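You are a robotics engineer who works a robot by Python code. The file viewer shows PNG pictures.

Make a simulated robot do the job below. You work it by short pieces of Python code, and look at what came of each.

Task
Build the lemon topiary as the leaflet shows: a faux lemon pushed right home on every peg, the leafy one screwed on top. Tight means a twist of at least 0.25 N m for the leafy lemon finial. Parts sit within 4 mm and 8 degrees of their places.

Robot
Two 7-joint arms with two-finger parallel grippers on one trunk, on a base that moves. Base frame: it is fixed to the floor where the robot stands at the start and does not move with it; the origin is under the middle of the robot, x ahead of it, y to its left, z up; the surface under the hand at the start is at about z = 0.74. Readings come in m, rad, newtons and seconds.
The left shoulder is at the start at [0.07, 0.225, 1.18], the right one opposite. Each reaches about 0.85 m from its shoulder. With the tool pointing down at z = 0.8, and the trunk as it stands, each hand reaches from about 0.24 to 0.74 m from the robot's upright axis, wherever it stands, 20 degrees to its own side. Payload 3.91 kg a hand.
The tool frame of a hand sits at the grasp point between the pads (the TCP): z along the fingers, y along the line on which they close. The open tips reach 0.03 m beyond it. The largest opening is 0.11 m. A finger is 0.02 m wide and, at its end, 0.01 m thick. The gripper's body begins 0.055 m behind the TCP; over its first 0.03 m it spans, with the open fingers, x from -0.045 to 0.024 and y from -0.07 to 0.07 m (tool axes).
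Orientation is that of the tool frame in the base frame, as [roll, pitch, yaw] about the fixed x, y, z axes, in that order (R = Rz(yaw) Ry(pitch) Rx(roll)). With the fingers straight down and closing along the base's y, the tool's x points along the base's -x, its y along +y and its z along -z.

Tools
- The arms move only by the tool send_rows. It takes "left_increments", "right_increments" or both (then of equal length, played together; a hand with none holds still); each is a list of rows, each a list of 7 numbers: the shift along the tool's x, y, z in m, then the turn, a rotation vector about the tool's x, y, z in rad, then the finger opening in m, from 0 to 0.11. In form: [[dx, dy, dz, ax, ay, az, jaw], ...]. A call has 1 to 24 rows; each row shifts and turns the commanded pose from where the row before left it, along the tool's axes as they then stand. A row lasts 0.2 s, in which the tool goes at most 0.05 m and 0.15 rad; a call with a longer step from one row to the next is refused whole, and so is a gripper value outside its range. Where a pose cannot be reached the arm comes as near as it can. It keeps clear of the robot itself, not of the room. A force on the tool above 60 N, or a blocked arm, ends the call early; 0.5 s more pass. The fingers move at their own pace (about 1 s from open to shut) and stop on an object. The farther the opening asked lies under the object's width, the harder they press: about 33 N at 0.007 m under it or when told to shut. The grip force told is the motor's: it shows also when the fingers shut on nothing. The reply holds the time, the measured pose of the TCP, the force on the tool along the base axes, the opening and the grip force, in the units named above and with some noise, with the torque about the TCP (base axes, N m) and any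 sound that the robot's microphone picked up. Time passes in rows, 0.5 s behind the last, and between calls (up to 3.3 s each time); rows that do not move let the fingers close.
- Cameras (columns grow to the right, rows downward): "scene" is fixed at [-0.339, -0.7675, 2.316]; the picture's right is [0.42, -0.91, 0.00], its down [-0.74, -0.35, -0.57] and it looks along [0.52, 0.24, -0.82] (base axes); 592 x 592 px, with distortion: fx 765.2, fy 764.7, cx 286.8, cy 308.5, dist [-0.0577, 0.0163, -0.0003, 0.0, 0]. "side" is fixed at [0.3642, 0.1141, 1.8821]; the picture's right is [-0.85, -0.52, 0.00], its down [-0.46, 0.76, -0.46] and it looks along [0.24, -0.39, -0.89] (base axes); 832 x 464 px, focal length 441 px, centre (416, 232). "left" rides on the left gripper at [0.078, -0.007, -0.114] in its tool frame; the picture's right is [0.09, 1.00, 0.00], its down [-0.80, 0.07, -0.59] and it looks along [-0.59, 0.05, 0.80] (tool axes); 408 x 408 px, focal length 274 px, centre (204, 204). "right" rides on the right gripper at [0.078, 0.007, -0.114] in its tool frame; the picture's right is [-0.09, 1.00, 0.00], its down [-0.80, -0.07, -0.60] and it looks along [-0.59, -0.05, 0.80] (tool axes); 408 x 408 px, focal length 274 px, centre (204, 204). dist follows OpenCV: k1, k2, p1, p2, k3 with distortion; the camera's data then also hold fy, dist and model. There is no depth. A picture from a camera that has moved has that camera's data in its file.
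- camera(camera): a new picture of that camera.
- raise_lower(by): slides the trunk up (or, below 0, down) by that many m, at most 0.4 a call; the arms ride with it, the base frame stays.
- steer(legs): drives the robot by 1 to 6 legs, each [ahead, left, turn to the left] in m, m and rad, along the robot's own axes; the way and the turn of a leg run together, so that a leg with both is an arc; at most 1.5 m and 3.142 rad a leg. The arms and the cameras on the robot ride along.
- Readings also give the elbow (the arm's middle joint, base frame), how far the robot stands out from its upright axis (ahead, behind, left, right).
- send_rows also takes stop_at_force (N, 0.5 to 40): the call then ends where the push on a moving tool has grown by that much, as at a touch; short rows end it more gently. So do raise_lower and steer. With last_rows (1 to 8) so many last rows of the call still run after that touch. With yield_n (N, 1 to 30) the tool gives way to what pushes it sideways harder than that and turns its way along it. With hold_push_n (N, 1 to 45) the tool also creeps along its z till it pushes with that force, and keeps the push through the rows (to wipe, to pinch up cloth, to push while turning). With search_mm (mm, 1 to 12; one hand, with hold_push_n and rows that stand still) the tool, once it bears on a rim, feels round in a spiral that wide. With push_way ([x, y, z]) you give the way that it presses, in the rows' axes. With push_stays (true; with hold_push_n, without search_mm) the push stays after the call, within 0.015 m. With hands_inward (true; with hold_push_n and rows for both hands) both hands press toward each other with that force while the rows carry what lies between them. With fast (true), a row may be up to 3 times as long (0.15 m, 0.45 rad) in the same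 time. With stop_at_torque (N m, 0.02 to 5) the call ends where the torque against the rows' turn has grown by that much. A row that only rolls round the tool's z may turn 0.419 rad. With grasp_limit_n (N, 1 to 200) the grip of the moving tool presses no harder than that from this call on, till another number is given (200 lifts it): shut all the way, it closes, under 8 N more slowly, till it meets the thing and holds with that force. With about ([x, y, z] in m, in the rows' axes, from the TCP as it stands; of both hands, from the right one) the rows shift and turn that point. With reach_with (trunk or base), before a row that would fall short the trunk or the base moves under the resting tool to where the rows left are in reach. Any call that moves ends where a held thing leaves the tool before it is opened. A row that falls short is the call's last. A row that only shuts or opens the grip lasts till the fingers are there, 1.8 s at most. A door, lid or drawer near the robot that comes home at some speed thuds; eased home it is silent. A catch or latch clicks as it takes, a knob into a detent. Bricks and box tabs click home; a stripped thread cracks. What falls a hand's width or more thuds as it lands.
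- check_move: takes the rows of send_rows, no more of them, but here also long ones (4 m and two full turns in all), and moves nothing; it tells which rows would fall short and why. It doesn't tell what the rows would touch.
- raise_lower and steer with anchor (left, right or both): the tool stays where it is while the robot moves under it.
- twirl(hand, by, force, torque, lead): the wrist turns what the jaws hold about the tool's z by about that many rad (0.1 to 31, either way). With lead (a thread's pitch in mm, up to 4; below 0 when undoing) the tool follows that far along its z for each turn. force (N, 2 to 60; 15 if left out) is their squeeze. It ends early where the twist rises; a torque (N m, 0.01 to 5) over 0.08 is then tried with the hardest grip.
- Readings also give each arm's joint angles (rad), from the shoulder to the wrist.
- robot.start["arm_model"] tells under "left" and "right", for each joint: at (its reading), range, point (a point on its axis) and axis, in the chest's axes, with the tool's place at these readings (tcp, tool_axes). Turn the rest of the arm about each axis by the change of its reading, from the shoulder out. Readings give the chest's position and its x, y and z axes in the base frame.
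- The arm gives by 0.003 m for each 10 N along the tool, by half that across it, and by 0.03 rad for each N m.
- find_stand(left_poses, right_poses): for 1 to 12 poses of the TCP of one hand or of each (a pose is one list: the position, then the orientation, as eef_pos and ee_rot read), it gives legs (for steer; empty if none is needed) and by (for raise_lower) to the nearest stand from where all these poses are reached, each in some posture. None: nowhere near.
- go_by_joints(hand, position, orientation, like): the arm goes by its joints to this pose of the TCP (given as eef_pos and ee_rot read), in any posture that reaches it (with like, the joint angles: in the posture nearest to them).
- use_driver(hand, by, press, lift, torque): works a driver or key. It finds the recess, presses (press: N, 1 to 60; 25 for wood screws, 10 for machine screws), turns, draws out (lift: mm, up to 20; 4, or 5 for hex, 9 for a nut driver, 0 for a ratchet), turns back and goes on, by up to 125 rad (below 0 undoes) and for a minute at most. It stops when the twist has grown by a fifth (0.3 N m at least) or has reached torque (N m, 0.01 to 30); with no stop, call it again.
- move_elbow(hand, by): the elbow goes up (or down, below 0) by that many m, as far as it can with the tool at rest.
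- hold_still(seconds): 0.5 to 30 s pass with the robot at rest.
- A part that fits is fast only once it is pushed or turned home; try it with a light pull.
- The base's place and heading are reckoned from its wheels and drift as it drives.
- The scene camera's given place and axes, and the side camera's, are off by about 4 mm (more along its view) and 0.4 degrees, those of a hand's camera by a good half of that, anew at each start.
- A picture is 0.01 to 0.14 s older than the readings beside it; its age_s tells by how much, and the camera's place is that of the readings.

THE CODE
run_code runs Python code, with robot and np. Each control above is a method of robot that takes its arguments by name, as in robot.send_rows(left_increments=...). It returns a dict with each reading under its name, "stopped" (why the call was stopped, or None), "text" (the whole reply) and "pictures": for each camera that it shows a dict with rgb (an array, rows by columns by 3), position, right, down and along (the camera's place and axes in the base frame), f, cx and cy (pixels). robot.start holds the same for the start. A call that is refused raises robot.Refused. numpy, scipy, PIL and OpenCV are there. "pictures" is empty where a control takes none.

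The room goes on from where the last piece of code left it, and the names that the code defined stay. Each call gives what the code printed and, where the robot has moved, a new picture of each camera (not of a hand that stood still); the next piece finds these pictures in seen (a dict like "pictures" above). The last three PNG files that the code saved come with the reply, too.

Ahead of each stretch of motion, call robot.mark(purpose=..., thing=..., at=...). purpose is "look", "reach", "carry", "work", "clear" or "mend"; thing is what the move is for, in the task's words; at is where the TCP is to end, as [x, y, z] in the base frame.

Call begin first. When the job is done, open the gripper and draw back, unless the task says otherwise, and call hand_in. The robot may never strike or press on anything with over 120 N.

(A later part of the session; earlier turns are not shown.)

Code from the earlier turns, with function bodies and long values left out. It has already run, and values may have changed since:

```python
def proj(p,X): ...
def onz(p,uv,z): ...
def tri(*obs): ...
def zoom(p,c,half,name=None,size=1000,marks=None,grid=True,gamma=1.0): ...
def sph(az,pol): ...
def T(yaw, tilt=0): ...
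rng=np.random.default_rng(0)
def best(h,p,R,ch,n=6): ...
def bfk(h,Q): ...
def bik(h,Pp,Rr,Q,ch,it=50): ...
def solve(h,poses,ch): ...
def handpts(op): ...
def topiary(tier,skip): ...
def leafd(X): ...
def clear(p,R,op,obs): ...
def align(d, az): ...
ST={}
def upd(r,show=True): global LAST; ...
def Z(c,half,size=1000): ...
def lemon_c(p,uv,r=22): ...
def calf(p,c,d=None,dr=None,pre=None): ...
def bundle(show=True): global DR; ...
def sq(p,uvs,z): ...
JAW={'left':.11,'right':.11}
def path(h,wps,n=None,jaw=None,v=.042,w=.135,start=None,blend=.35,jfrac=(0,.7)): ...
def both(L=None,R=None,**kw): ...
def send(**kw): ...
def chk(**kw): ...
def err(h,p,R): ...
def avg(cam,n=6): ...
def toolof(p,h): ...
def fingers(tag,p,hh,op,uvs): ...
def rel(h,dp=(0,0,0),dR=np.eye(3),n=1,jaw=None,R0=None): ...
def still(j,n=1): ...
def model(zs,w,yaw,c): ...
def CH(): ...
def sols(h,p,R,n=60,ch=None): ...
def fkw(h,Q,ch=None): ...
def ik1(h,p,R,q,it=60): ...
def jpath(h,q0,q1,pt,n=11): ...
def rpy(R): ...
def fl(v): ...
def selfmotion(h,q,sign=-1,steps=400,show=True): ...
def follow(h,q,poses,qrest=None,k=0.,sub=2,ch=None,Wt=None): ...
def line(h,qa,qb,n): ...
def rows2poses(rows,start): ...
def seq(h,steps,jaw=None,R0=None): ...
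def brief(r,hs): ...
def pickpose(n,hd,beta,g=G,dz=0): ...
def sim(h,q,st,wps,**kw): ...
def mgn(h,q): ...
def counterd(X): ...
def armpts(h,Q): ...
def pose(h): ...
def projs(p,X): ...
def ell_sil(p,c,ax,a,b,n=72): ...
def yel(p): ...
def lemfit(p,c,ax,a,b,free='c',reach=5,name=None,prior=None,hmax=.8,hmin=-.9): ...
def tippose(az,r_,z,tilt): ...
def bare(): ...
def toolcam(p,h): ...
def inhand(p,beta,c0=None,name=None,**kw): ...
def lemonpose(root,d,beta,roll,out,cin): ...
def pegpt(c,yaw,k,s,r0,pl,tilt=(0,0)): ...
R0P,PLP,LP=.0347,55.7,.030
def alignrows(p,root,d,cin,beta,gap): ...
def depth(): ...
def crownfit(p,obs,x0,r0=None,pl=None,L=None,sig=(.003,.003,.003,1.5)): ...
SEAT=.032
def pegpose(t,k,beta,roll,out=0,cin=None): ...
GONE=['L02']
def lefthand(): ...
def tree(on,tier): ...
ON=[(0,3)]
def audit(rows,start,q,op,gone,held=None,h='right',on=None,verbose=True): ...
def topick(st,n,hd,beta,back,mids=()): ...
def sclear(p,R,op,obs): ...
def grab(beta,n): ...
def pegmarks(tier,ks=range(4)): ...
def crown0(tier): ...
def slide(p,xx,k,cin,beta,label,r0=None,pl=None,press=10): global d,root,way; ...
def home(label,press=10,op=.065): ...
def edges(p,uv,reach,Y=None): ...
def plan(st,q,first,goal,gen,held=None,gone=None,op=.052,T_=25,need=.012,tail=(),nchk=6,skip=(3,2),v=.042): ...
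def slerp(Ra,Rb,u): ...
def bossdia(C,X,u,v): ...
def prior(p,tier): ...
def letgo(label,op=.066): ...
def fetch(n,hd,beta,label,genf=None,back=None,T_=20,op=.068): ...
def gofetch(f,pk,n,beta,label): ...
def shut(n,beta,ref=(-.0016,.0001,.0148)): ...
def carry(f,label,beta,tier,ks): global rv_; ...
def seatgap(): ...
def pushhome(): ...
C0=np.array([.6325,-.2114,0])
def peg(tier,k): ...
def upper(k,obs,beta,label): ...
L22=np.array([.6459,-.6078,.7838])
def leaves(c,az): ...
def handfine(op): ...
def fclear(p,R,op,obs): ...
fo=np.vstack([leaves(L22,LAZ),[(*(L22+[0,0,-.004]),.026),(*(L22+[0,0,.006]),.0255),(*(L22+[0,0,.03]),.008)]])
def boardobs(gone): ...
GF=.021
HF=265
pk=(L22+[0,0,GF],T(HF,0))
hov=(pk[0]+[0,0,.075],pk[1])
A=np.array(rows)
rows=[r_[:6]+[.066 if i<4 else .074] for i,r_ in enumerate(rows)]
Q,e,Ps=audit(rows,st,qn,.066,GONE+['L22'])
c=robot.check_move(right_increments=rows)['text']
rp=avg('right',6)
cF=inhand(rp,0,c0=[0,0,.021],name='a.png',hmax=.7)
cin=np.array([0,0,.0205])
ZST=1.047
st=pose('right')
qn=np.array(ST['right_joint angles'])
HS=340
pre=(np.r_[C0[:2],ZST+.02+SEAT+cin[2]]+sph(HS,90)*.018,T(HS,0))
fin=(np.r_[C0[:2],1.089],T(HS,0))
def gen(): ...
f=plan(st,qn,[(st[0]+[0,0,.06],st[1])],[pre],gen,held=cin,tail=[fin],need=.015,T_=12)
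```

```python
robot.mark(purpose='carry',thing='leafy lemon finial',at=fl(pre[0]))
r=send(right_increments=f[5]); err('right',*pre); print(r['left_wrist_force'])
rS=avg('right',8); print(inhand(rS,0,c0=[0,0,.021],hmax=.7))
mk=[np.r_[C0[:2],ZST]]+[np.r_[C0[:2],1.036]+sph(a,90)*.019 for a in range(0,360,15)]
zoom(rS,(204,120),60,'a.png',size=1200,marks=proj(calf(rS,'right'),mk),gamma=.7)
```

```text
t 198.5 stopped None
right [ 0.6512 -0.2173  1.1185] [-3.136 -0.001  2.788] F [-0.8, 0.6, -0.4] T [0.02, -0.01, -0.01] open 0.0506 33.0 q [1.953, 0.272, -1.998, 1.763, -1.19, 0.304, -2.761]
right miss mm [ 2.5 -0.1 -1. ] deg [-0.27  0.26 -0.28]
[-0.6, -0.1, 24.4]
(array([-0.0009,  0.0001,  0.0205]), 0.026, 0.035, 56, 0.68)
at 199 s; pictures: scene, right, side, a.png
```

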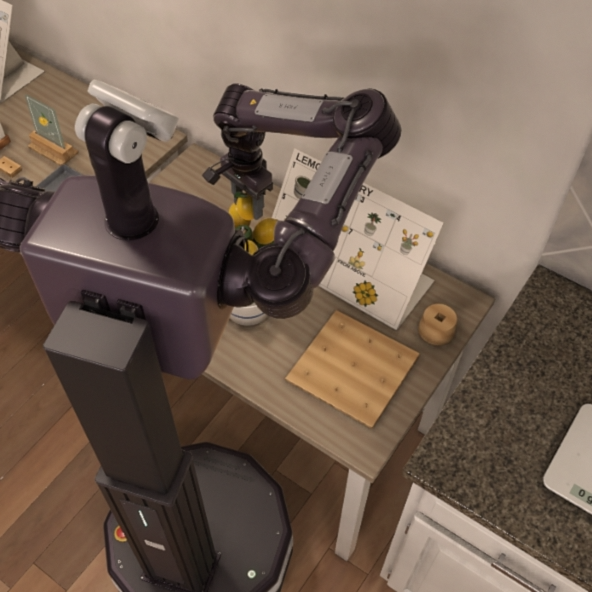

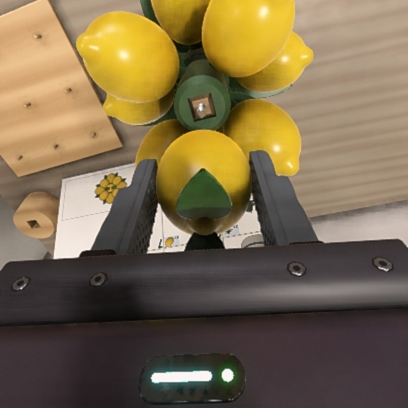

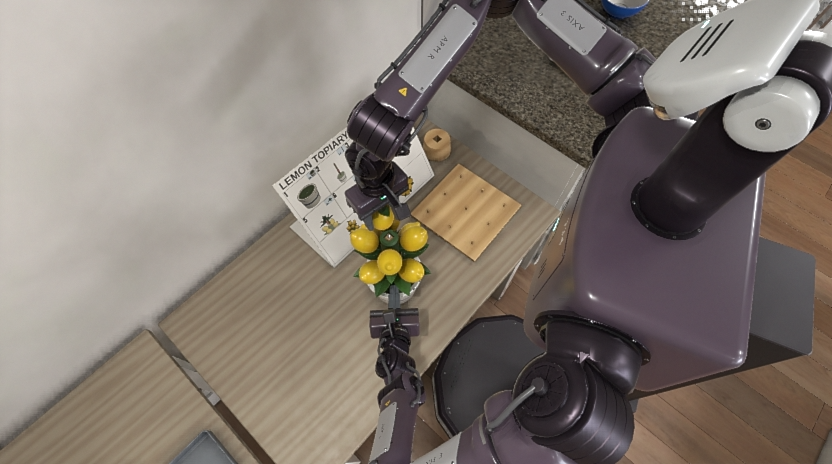

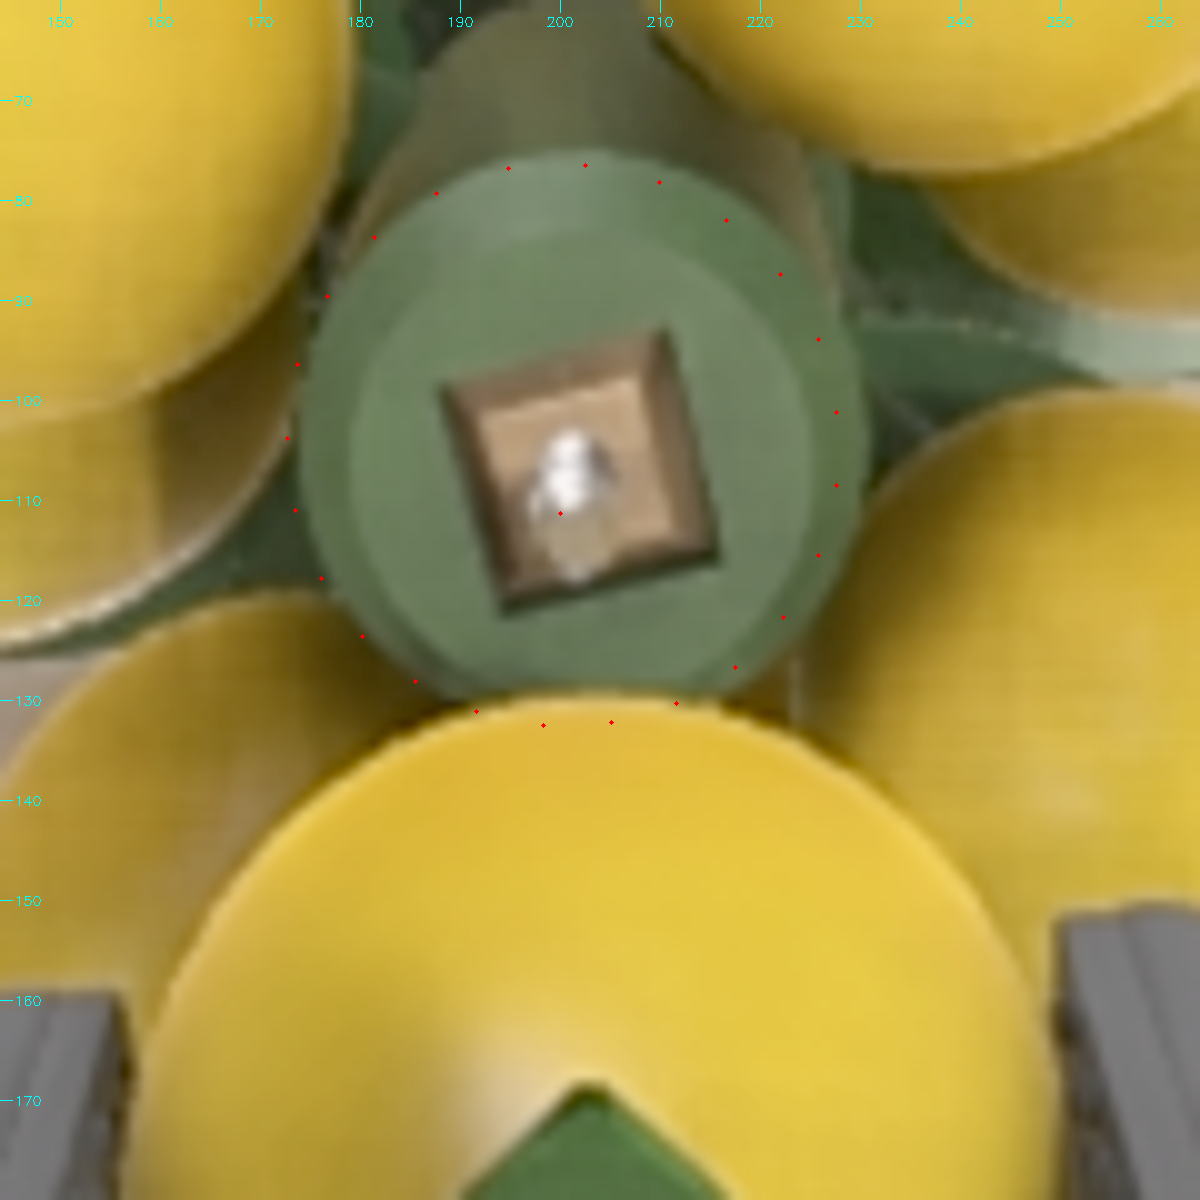

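```python
zs=Z((204,120),60,1200); CS=calf(rS,'right'); sd=avg('side',10); SDc=calf(sd,'side')
zoom(sd,(389,238),14,'a.png',size=980); zoom(rS,(202,108),20,'b.png',size=1000)
for nm,uv in(('tip',(578,545)),('flat',(580,470)),('chamfer',(584,432))):
    print(nm,[(z,np.round(onz(CS,zs(*uv),z)[:2],4).tolist()) for z in(1.036,1.041,1.047,1.052)])
```

```text
tip [(1.036, [0.6381, -0.2129]), (1.041, [0.6366, -0.2122]), (1.047, [0.6349, -0.2113]), (1.052, [0.6334, -0.2105])]
flat [(1.036, [0.6335, -0.2106]), (1.041, [0.6321, -0.2099]), (1.047, [0.6305, -0.209]), (1.052, [0.6292, -0.2083])]
chamfer [(1.036, [0.6313, -0.2092]), (1.041, [0.63, -0.2086]), (1.047, [0.6285, -0.2078]), (1.052, [0.6272, -0.2071])]
at 199 s; pictures: a.png, b.png
```

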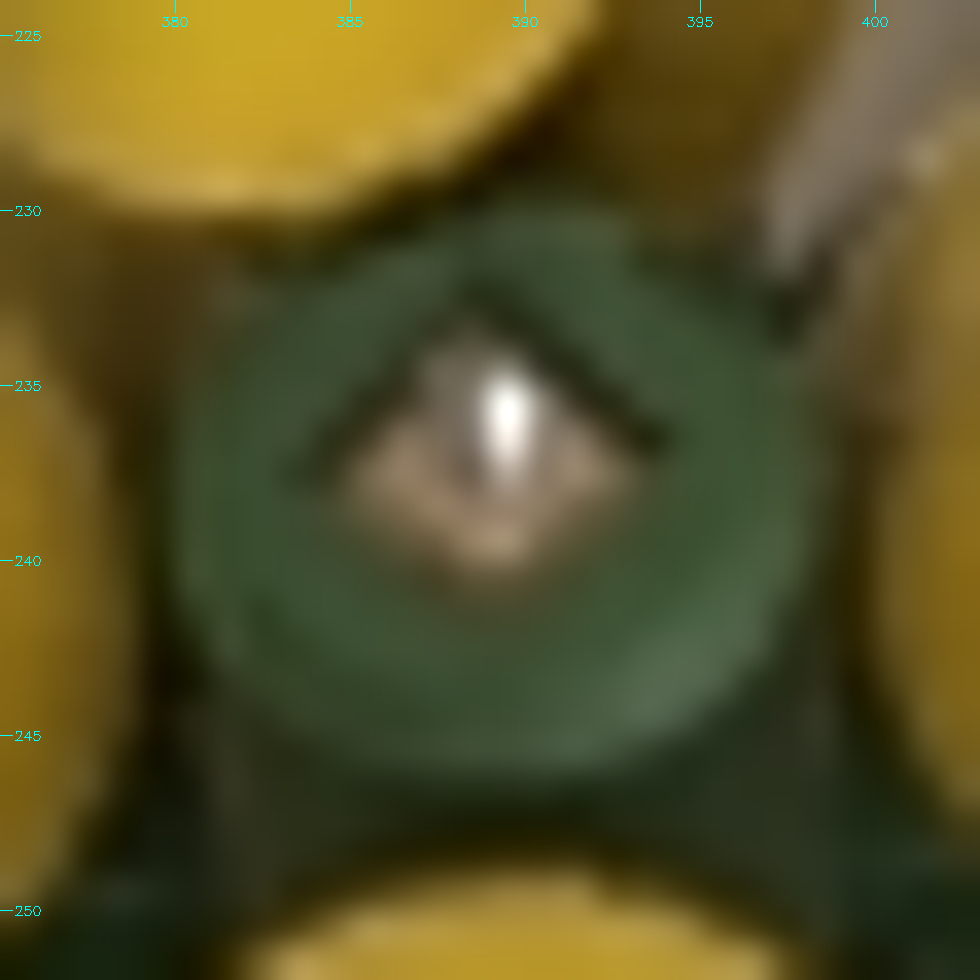

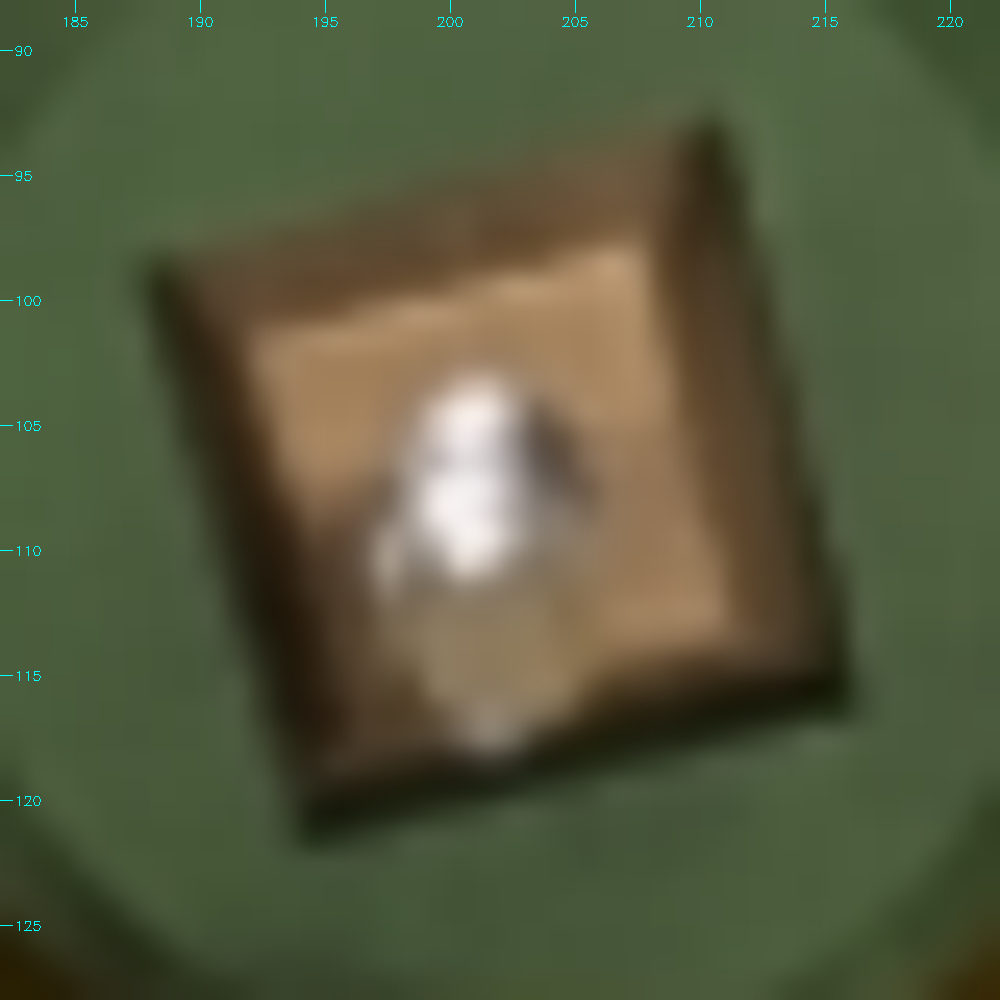

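```python
zb=Z((202,108),20,1000); za=Z((389,238),14,980)
top,e_=tri((CS,zb(506,482)),(SDc,za(485,456))); print('crown top',top,e_)
for z in np.arange(1.046,1.056,.002): print(round(z,3),onz(CS,zb(492,650),z))
# the upper lemons as a check on the axis
cs=[]
for k in range(4):
    r_,d_=peg(1,k)
    try:
        c=lemfit(CS,r_+d_*.0325,d_,.026,.035,'c',hmax=.7,hmin=-.7); print(k,np.round((c[0]-r_-d_*.0325)*1000,1),c[3:])
    except Exception as ex: print(k,ex)
pt,Rt=toolof(rS,'right'); print('tool',pt,np.round(np.degrees(np.arccos(-Rt[2,2])),2),Rt[:,2])
```

```text
crown top [ 0.6341 -0.2106  1.0354] [0.3, 0.3]
1.046 [ 0.6348 -0.2113  1.046 ]
1.048 [ 0.6343 -0.211   1.048 ]
1.05 [ 0.6337 -0.2107  1.05  ]
1.052 [ 0.6331 -0.2104  1.052 ]
1.054 [ 0.6325 -0.2101  1.054 ]
1.056 [ 0.6319 -0.2098  1.056 ]
0 [ 4.4  0.3 -4.6] (24, 0.48)
1 [ 1.8  0.8 -0. ] (47, 0.86)
2 [1.3 1.5 0.6] (44, 0.82)
3 [  6.4  -5.7 -15.7] (25, 0.93)
tool [ 0.6527 -0.2179  1.1184] 0.44 [-0.0062 -0.0045 -1.    ]
at 199 s; pictures: none, as the robot has not moved
```

```python
cin=np.array([-.0007,.0001,.0202]); TIP=np.array([.6340,-.2107,1.049]); UP=np.array([0,0,1.])
row,way=alignrows(rS,TIP-UP*LP,UP,cin,0,.005)
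robot.mark(purpose='carry',thing='leafy lemon finial onto the stud',at=fl(TIP+UP*(SEAT+cin[2]-.002)))
r=send(right_increments=[row]+[fl(np.r_[way*.003,0,0,0,JAW['right']])]*6,stop_at_force=3)
def mouth(n=8):
    p=avg('right',n); pt,Rt=toolof(p,'right'); m=pt+Rt@(cin+[0,0,SEAT]); print('tcp',pt,'mouth - stud tip mm',np.round((m-TIP)*1000,1),'lean',np.round(Rt[:2,2],4)); return p
rq=mouth(); zoom(rq,(204,140),90,'a.png',size=1080,gamma=.7)
```

```text
mouth: along 17.2 off axis [-20.5  -0.5  -0.1] turn [-0.4 -0.2  0. ]
t 201.2 stopped stopped in row 7 (right hand): the force on the tool changed by as much as was asked; the commanded pose now lies on the row's line, as far along as the tool got
right [ 0.6332 -0.2086  1.0906] [-3.141  0.002  2.789] F [0.9, -1.4, 0.8] T [-0.01, 0.07, 0.02] open 0.0506 32.8 q [1.897, 0.246, -2.007, 1.799, -1.157, 0.227, -2.698]
tcp [ 0.6315 -0.2086  1.0925] mouth - stud tip mm [-1.7  1.9 -8.7] lean [ 0.0018 -0.0009]
at 201 s; pictures: scene, right, side, a.png
```

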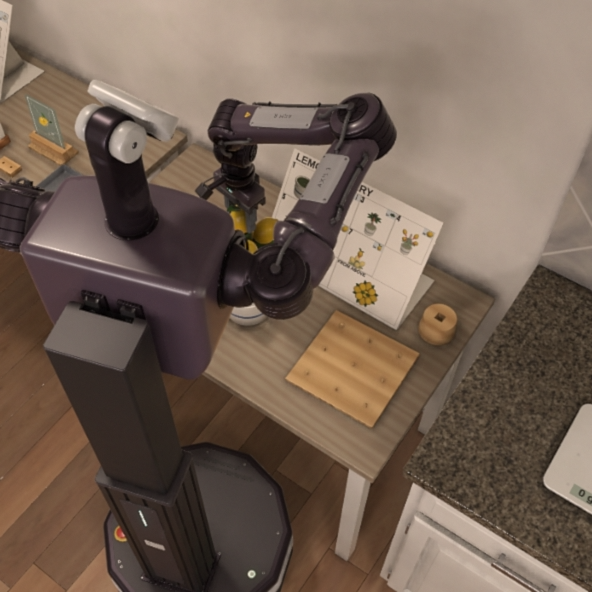

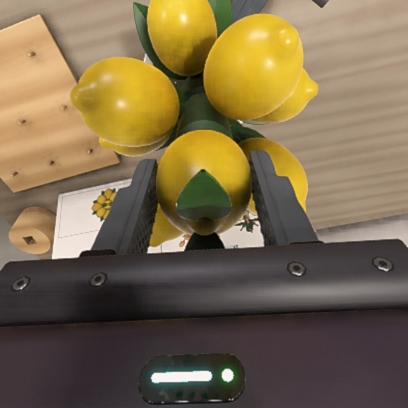

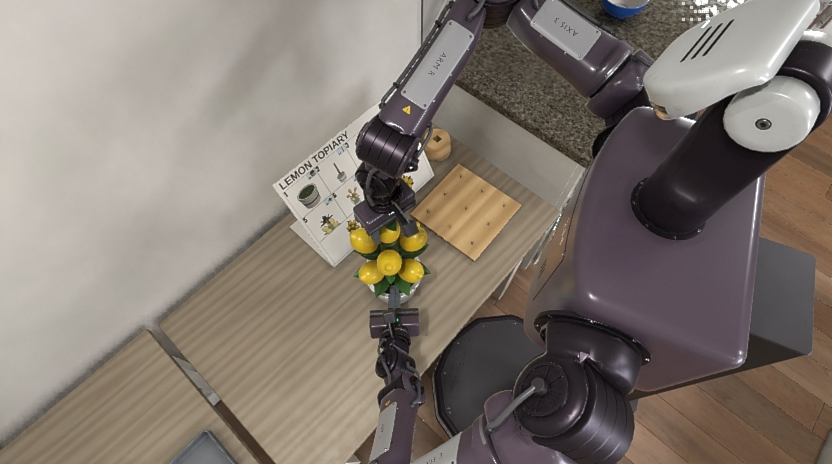

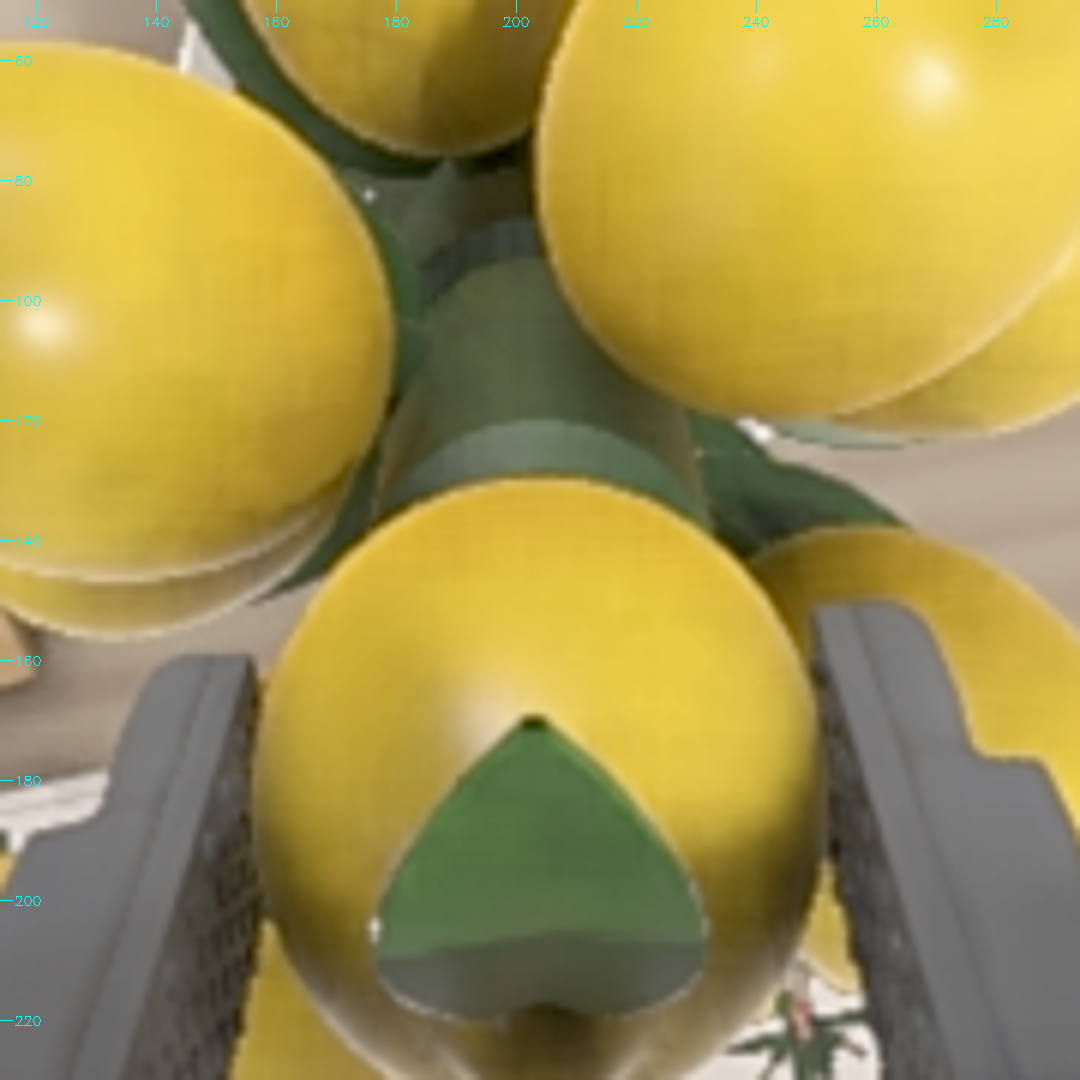

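```python
Rt=pose('right')[1]; sh=Rt.T@np.array([.0014,-.0016,0])
rows=[fl(np.r_[sh,0,0,.08,.04]),[0,0,0,0,0,.2,.04]]+[[0,0,0,0,0,.33,.04]]*15+[[0,0,0,0,0,.2,.04]]
c=robot.check_move(right_increments=rows)['text']; print(c[:200],sum(r_[5] for r_ in rows))
assert 'every row is in reach' in c
robot.mark(purpose='work',thing='screw the leafy lemon finial on',at=fl(TIP+UP*(SEAT+cin[2]-.011)))
r=send(right_increments=rows,hold_push_n=3,stop_at_torque=.15,grasp_limit_n=10); print(r['text'])
rq=mouth(); print(inhand(rq,0,c0=[0,0,.0205],hmax=.7)); zoom(rq,(204,140),90,'a.png',size=1080,gamma=.7)
```

```text
every row is in reach 5.430000000000001
t 205.2 stopped None
right [ 0.6345 -0.2117  1.0909] [ 3.139  0.006 -2.643] F [-0.8, 0.3, 2.1] T [0.02, 0.08, 0.06] open 0.0511 11.9 q [1.592, 0.326, -1.66, 1.737, -1.482, 0.002, 2.609]
clock: 205.2
left_eef_pos: [0.5895, -0.1493, 0.8606]
left_ee_rot: [-3.135, -1.184, -0.972]
left_wrist_force: [-1.2, -0.8, 24.5]
left_still pressing with: 25
left_wrist_torque: [-0.36, -0.22, -0.04]
left_opening: 0.0
left_finger_force: 26.1
left_joint angles: [0.719, 0.749, -1.963, 1.506, 0.469, 0.208, -2.271]
left_elbow: [0.367, 0.1985, 1.1967]
right_eef_pos: [0.6345, -0.2117, 1.0909]
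right_ee_rot: [3.139, 0.006, -2.643]
right_wrist_force: [-0.8, 0.3, 2.1]
right_wrist_torque: [0.02, 0.08, 0.06]
right_opening: 0.0511
right_finger_force: 11.9
right_joint angles: [1.592, 0.326, -1.66, 1.737, -1.482, 0.002, 2.609]
right_elbow: [0.6005, -0.4983, 1.38]
right joints allow a turn about the tool's z of: [0.349, -6.109]
trunk travel left (down, up): [-0.87, 0.07]
robot x, y, heading: [0.2045, -0.2417, 0.13]
stands out: [0.477, 0.265, 0.494, 0.36]
chest position: [0.2085, -0.2426, 1.375]
chest axes: [[0.9916, 0.1291, -0.0012], [-0.1291, 0.9916, -0.0005], [0.0011, 0.0007, 1.0]]
tcp [ 0.6348 -0.2114  1.0903] mouth - stud tip mm [  1.5  -0.1 -10.9] lean [0.0028 0.0039]
(array([-0.0005,  0.0003,  0.0198]), 0.026, 0.035, 58, 0.7)
at 205 s; pictures: scene, right, side, a.png
```

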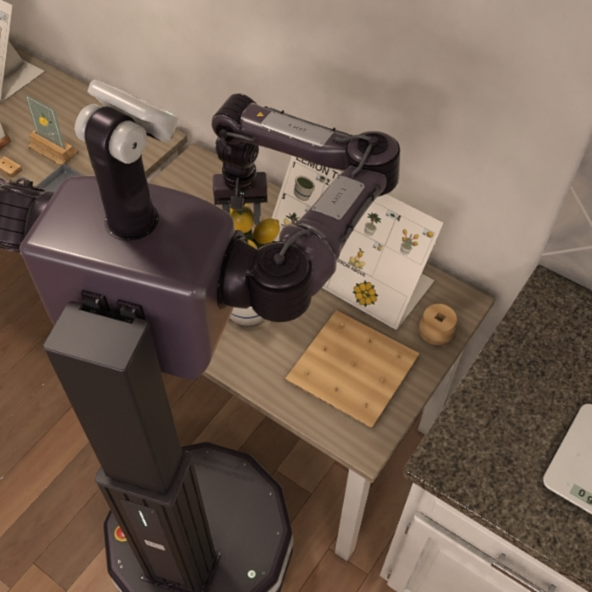

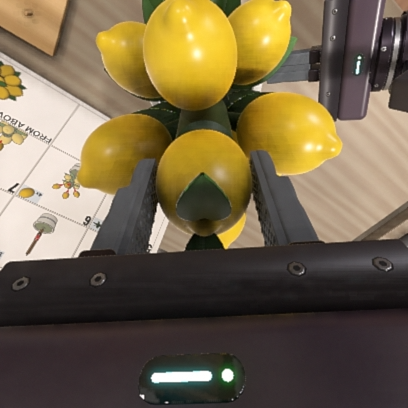

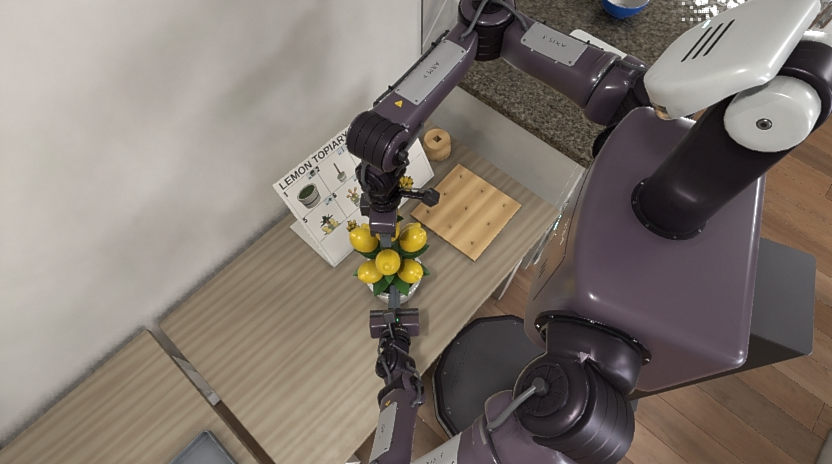

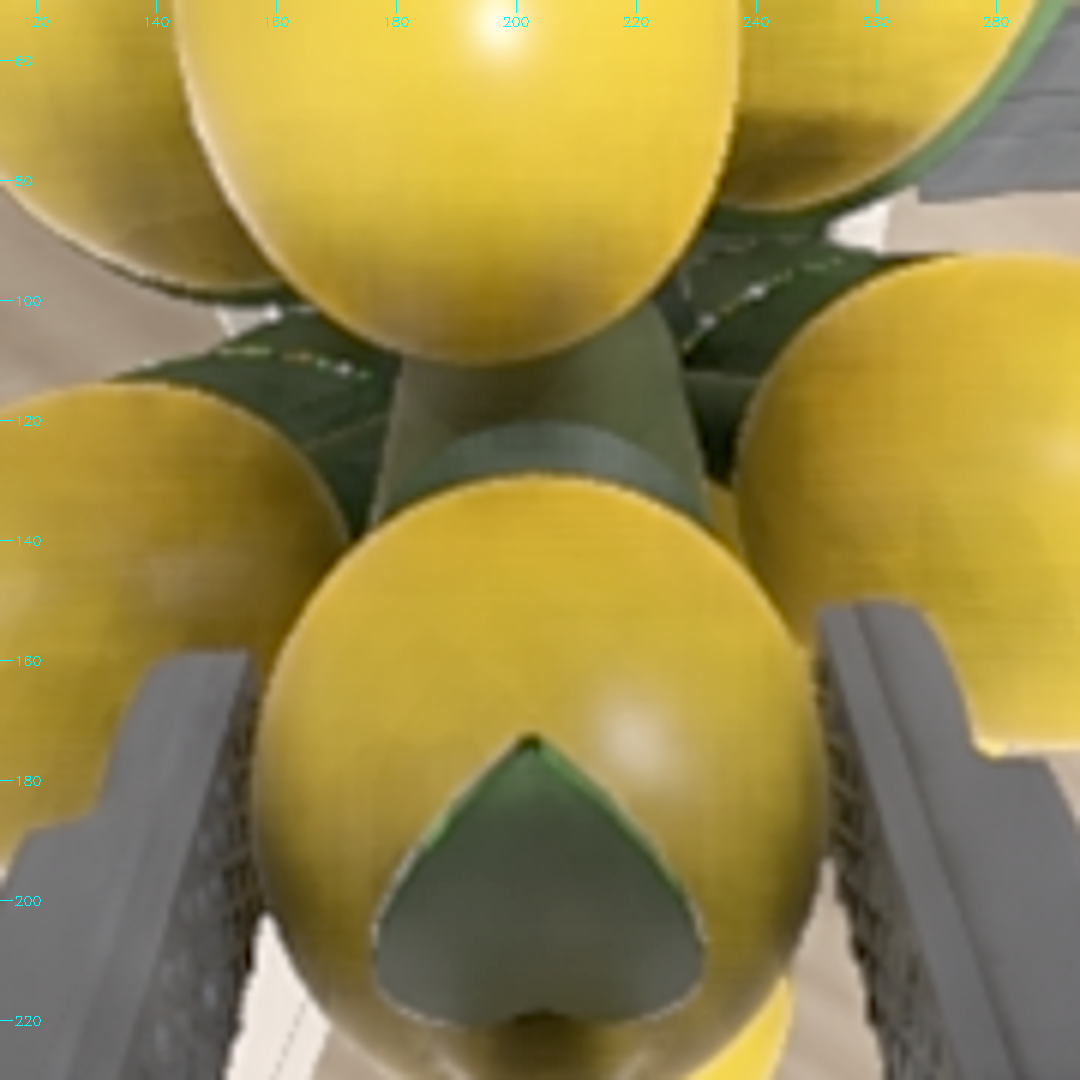

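```python
def hdg(R): return np.degrees(np.arctan2(-R[1,0],-R[0,0]))
def rollback(ang,op=.084,dz=.004):
    n=int(np.ceil((ang-.28)/.415)); a=(ang-.28)/n
    return still(op)+[[0,0,-dz-.001,0,0,-.14,op]]+[[0,0,0,0,0,-a,op]]*n+[[0,0,dz,0,0,-.14,op]]
st=pose('right'); lam=hdg(st[1])-4; cen=st[0]+st[1]@cin
rows=rollback(5.55); Ps=rows2poses(rows,st); ob=tree(ON,1); ob=ob[(np.linalg.norm(ob[:,:2]-C0[:2],axis=1)>.02)]; lv=leaves(cen,lam)
fineP=[(st[0]+[0,0,dz],T(h_,0)) for h_ in range(0,180,5) for dz in (0,)]
print('lemons, unlifted',round(min(fclear(p,R,.084,ob) for p,R in fineP)*1000),'leaves',round(min(fclear(p,R,.084,lv) for p,R in fineP)*1000),'shut',round(fclear(*Ps[-1],.051,lv)*1000))
c=robot.check_move(right_increments=rows)['text']; print(c[:200],len(rows))
assert 'every row is in reach' in c
robot.mark(purpose='work',thing='screw the leafy lemon finial on (new grip)',at=fl(st[0]))
r=send(right_increments=rows); print(r['right joints allow a turn about the tool\'s z of'])
rq=mouth(); print(inhand(rq,0,c0=[0,0,.0205],hmax=.7)); zoom(rq,(204,160),100,'a.png',size=1000,gamma=.7)
```

```text
lemons, unlifted 6 leaves 4 shut 6
every row is in reach 16
t 209.4 stopped None
right [ 0.6335 -0.2092  1.0892] [3.139 0.005 2.914] F [0.3, 1.0, 0.1] T [-0.01, -0.03, 0.0] open 0.0845 0.0 q [2.162, 0.082, -2.325, 1.852, -0.759, 0.389, -2.651]
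[5.934, -0.524]
tcp [ 0.6333 -0.2098  1.089 ] mouth - stud tip mm [  0.2   0.9 -12.2] lean [0.0045 0.0018]
(array([ 0.0012, -0.002 ,  0.0184]), 0.026, 0.035, 51, 0.63)
at 209 s; pictures: scene, right, side, a.png
```

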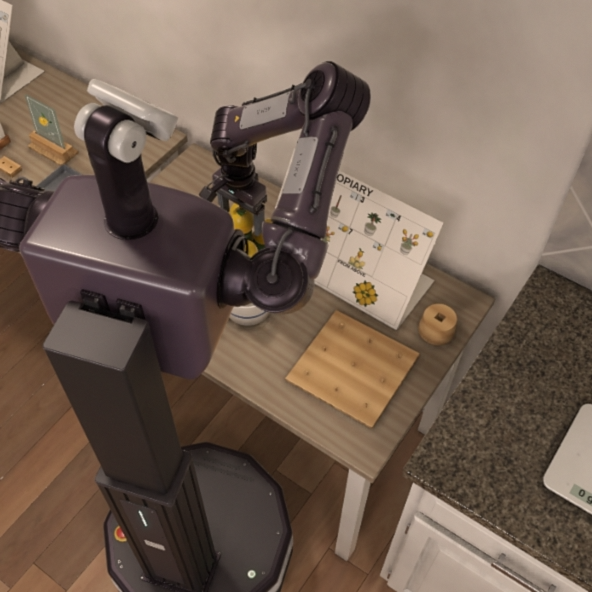

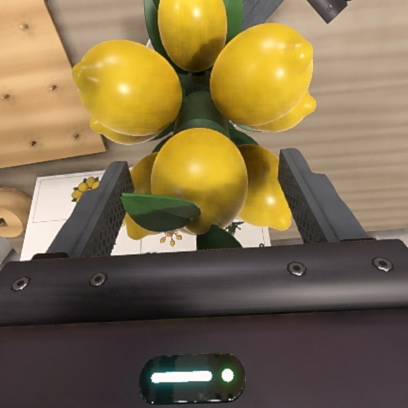

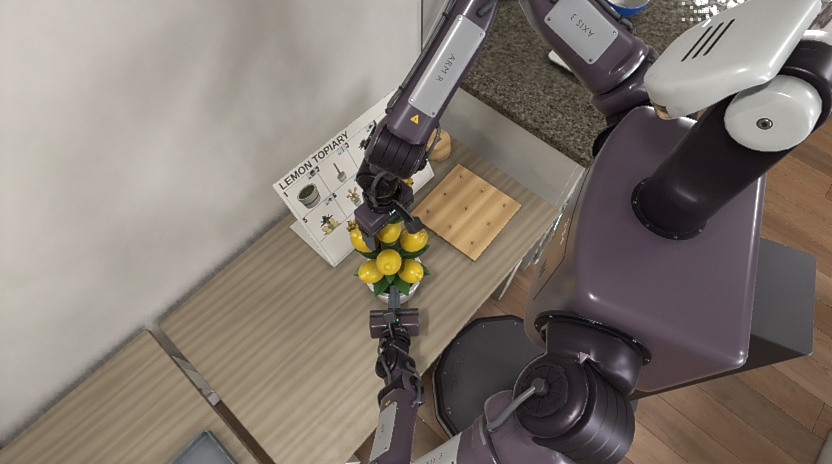

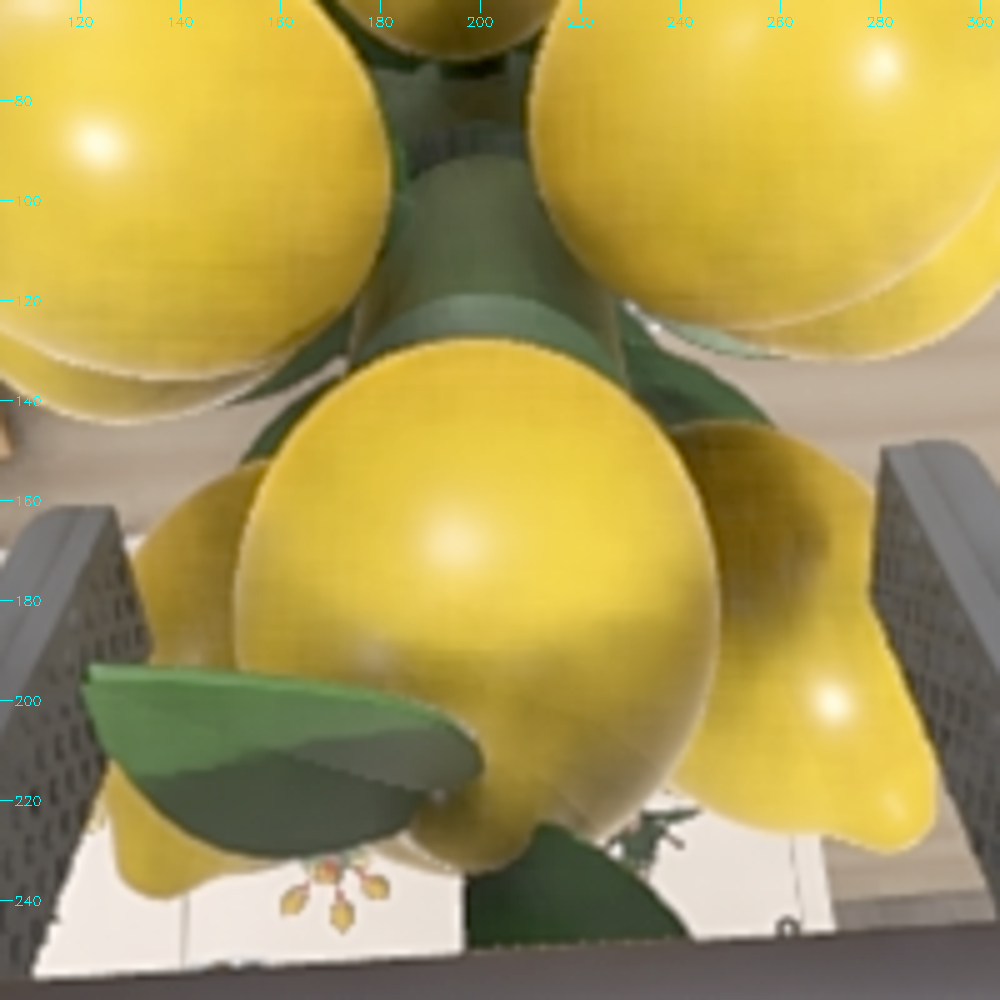

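```python
r=send(right_increments=[[.001,-.002,-.001,0,0,0,.06]]+still(.04),grasp_limit_n=7)
robot.mark(purpose='work',thing='screw the leafy lemon finial on',at=fl(pose('right')[0]-UP*.002))
rows=[[0,0,0,0,0,.15,.04]]+[[0,0,0,0,0,.26,.04]]*20+[[0,0,0,0,0,.15,.04]]
c=robot.check_move(right_increments=rows)['text']; print(c[:200],sum(r_[5] for r_ in rows))
assert 'every row is in reach' in c
r=send(right_increments=rows,hold_push_n=3,stop_at_torque=.16); print(r['right joints allow a turn about the tool\'s z of'],[l for l in r['text'].split('\n') if 'sound' in l or 'heard' in l],r['left_wrist_force'])
rq=mouth(); print(inhand(rq,0,c0=[0,0,.0205],hmax=.7)); zoom(rq,(204,160),100,'a.png',size=1000,gamma=.7)
```

```text
t 212.8 stopped None
right [ 0.6329 -0.2111  1.0901] [-3.135  0.005  2.913] F [0.0, -0.5, -0.7] T [-0.02, -0.03, -0.04] open 0.0512 7.2 q [2.166, 0.08, -2.325, 1.859, -0.764, 0.391, -2.649]
every row is in reach 5.5
t 217.7 stopped None
right [ 0.6323 -0.2105  1.088 ] [-3.137  0.006 -2.597] F [0.6, -0.4, 3.3] T [0.07, 0.03, 0.06] open 0.0512 6.8 q [1.588, 0.325, -1.663, 1.742, -1.484, -0.005, 2.571]
[0.349, -5.934] [] [-1.7, -0.1, 24.3]
tcp [ 0.6312 -0.2108  1.0906] mouth - stud tip mm [ -2.    0.3 -10.6] lean [ 0.0054 -0.0012]
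(array([-0.0002,  0.0003,  0.0192]), 0.026, 0.035, 53, 0.65)
at 218 s; pictures: scene, right, side, a.png
```

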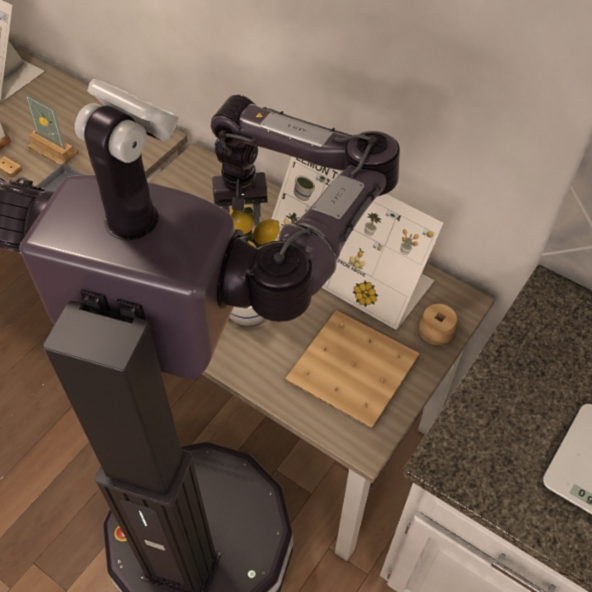

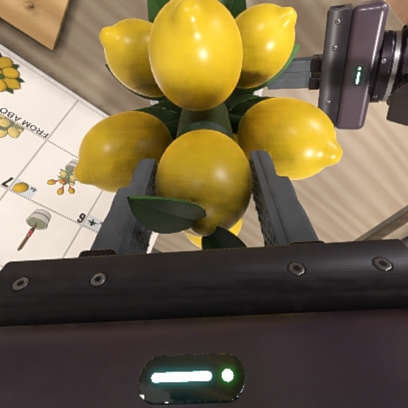

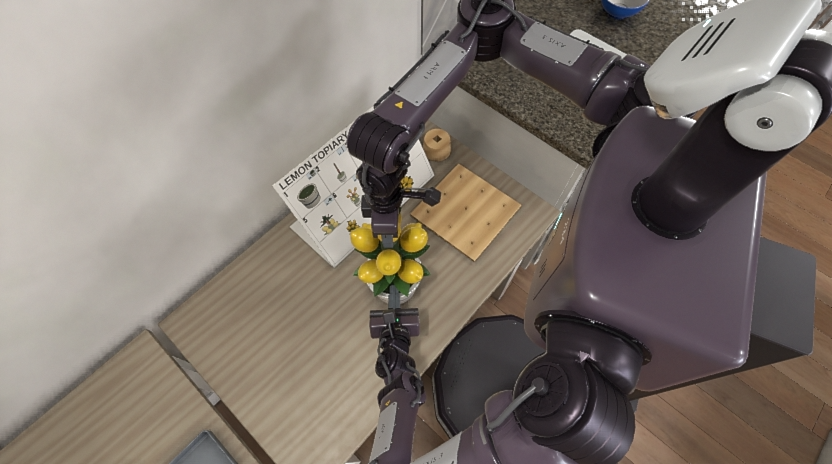

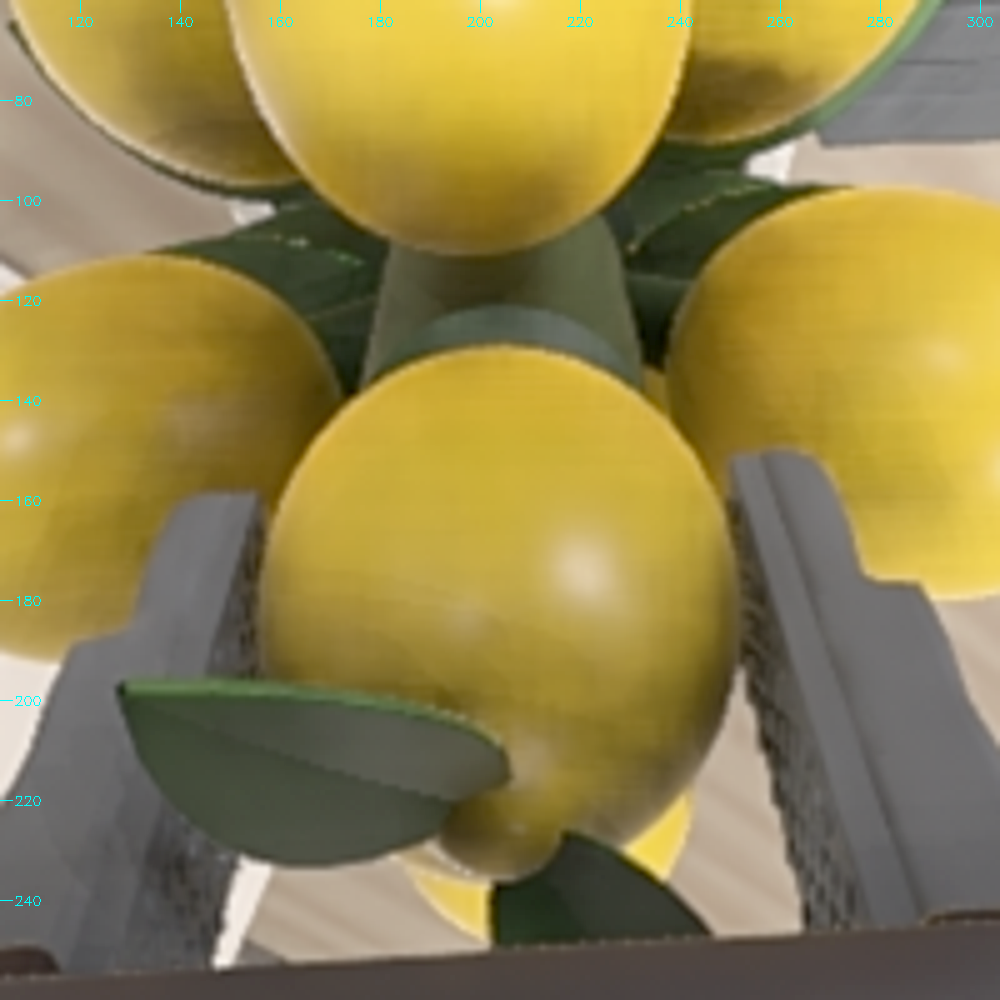

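```python
def band(p):
    g=p['rgb'].astype(float)[110:136,200:208].mean(1); return np.round(g).astype(int)
rows=rollback(4.4); c=robot.check_move(right_increments=rows)['text']; assert 'every row is in reach' in c
robot.mark(purpose='work',thing='screw the leafy lemon finial on (new grip)',at=fl(pose('right')[0]))
r=send(right_increments=rows); print(r['right joints allow a turn about the tool\'s z of'])
rq=mouth(); cF=inhand(rq,0,c0=[0,0,.0205],hmax=.7); print(cF); zoom(rq,(204,160),100,'a.png',size=1000,gamma=.7)
```

```text
t 221.4 stopped None
right [ 0.6314 -0.21    1.0899] [3.138 0.    1.813] F [-0.6, -0.6, 0.5] T [0.01, -0.03, 0.02] open 0.0841 0.1 q [2.121, 0.122, -2.271, 1.855, -0.834, 0.36, -1.58]
[4.712, -1.571]
tcp [ 0.6297 -0.2101  1.0878] mouth - stud tip mm [ -4.    0.1 -13.4] lean [0.0021 0.0021]
(array([-0.0008,  0.0018,  0.0196]), 0.026, 0.035, 50, 0.77)
at 221 s; pictures: scene, right, side, a.png
```

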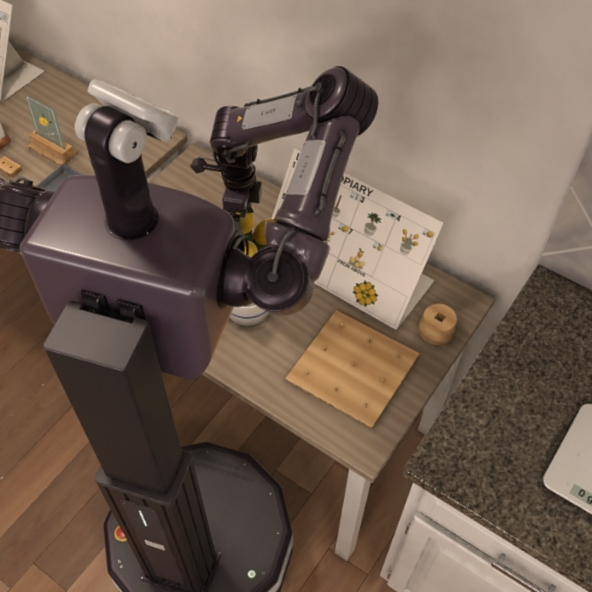

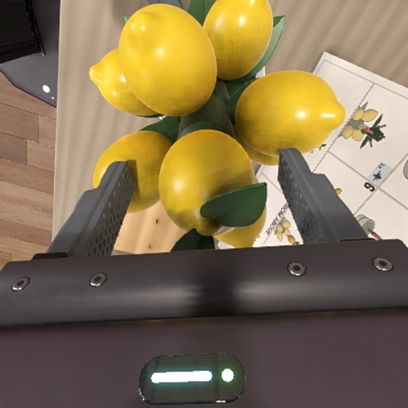

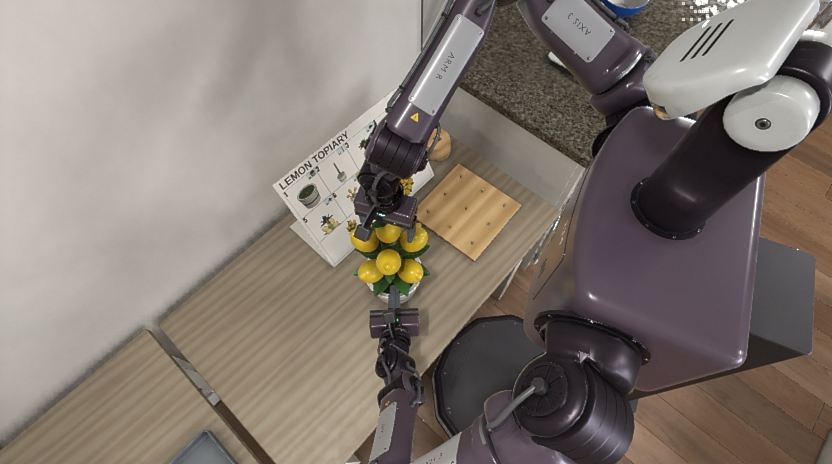

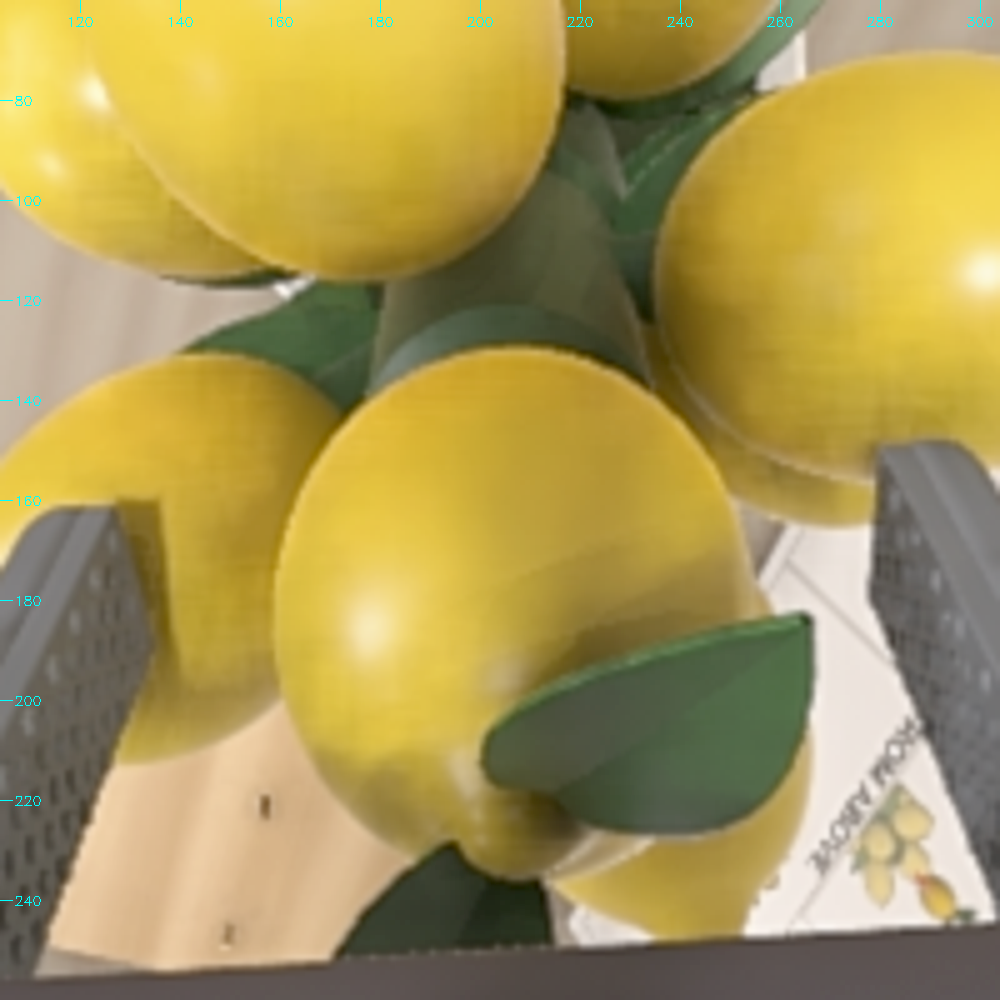

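```python
r=send(right_increments=[[-.0004,.0016,-.0003,0,0,0,.06]]+still(.04),grasp_limit_n=7)
robot.mark(purpose='work',thing='screw the leafy lemon finial on',at=fl(pose('right')[0]-UP*.001))
rows=[[0,0,0,0,0,.15,.04]]+[[0,0,0,0,0,.24,.04]]*17+[[0,0,0,0,0,.12,.04]]
c=robot.check_move(right_increments=rows)['text']; print(c[:200],sum(r_[5] for r_ in rows))
assert 'every row is in reach' in c
r=send(right_increments=rows,hold_push_n=3,stop_at_torque=.16); print(r['right joints allow a turn about the tool\'s z of'],[l for l in r['text'].split('\n') if 'sound' in l or 'heard' in l],r['left_wrist_force'])
rq=mouth(); print(inhand(rq,0,c0=[0,0,.0205],hmax=.7)); zoom(rq,(204,160),100,'a.png',size=1000,gamma=.7)
```

```text
t 224.2 stopped None
right [ 0.6355 -0.2121  1.0897] [ 3.14  -0.001  1.812] F [-0.8, -0.7, 0.2] T [0.01, 0.01, 0.0] open 0.0513 4.4 q [2.121, 0.12, -2.274, 1.845, -0.836, 0.368, -1.588]
every row is in reach 4.35
t 228.4 stopped None
right [ 0.6339 -0.2091  1.0886] [-3.135  0.002 -2.536] F [-0.2, 0.2, 0.8] T [0.03, 0.02, 0.06] open 0.0513 4.6 q [1.606, 0.318, -1.682, 1.733, -1.47, 0.01, 2.512]
[0.349, -5.934] [] [-0.5, -0.6, 24.6]
tcp [ 0.6342 -0.2099  1.0891] mouth - stud tip mm [  1.    1.1 -12.1] lean [ 0.0049 -0.0044]
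(array([0.0003, 0.0003, 0.0196]), 0.026, 0.035, 50, 0.62)
at 228 s; pictures: scene, right, side, a.png
```

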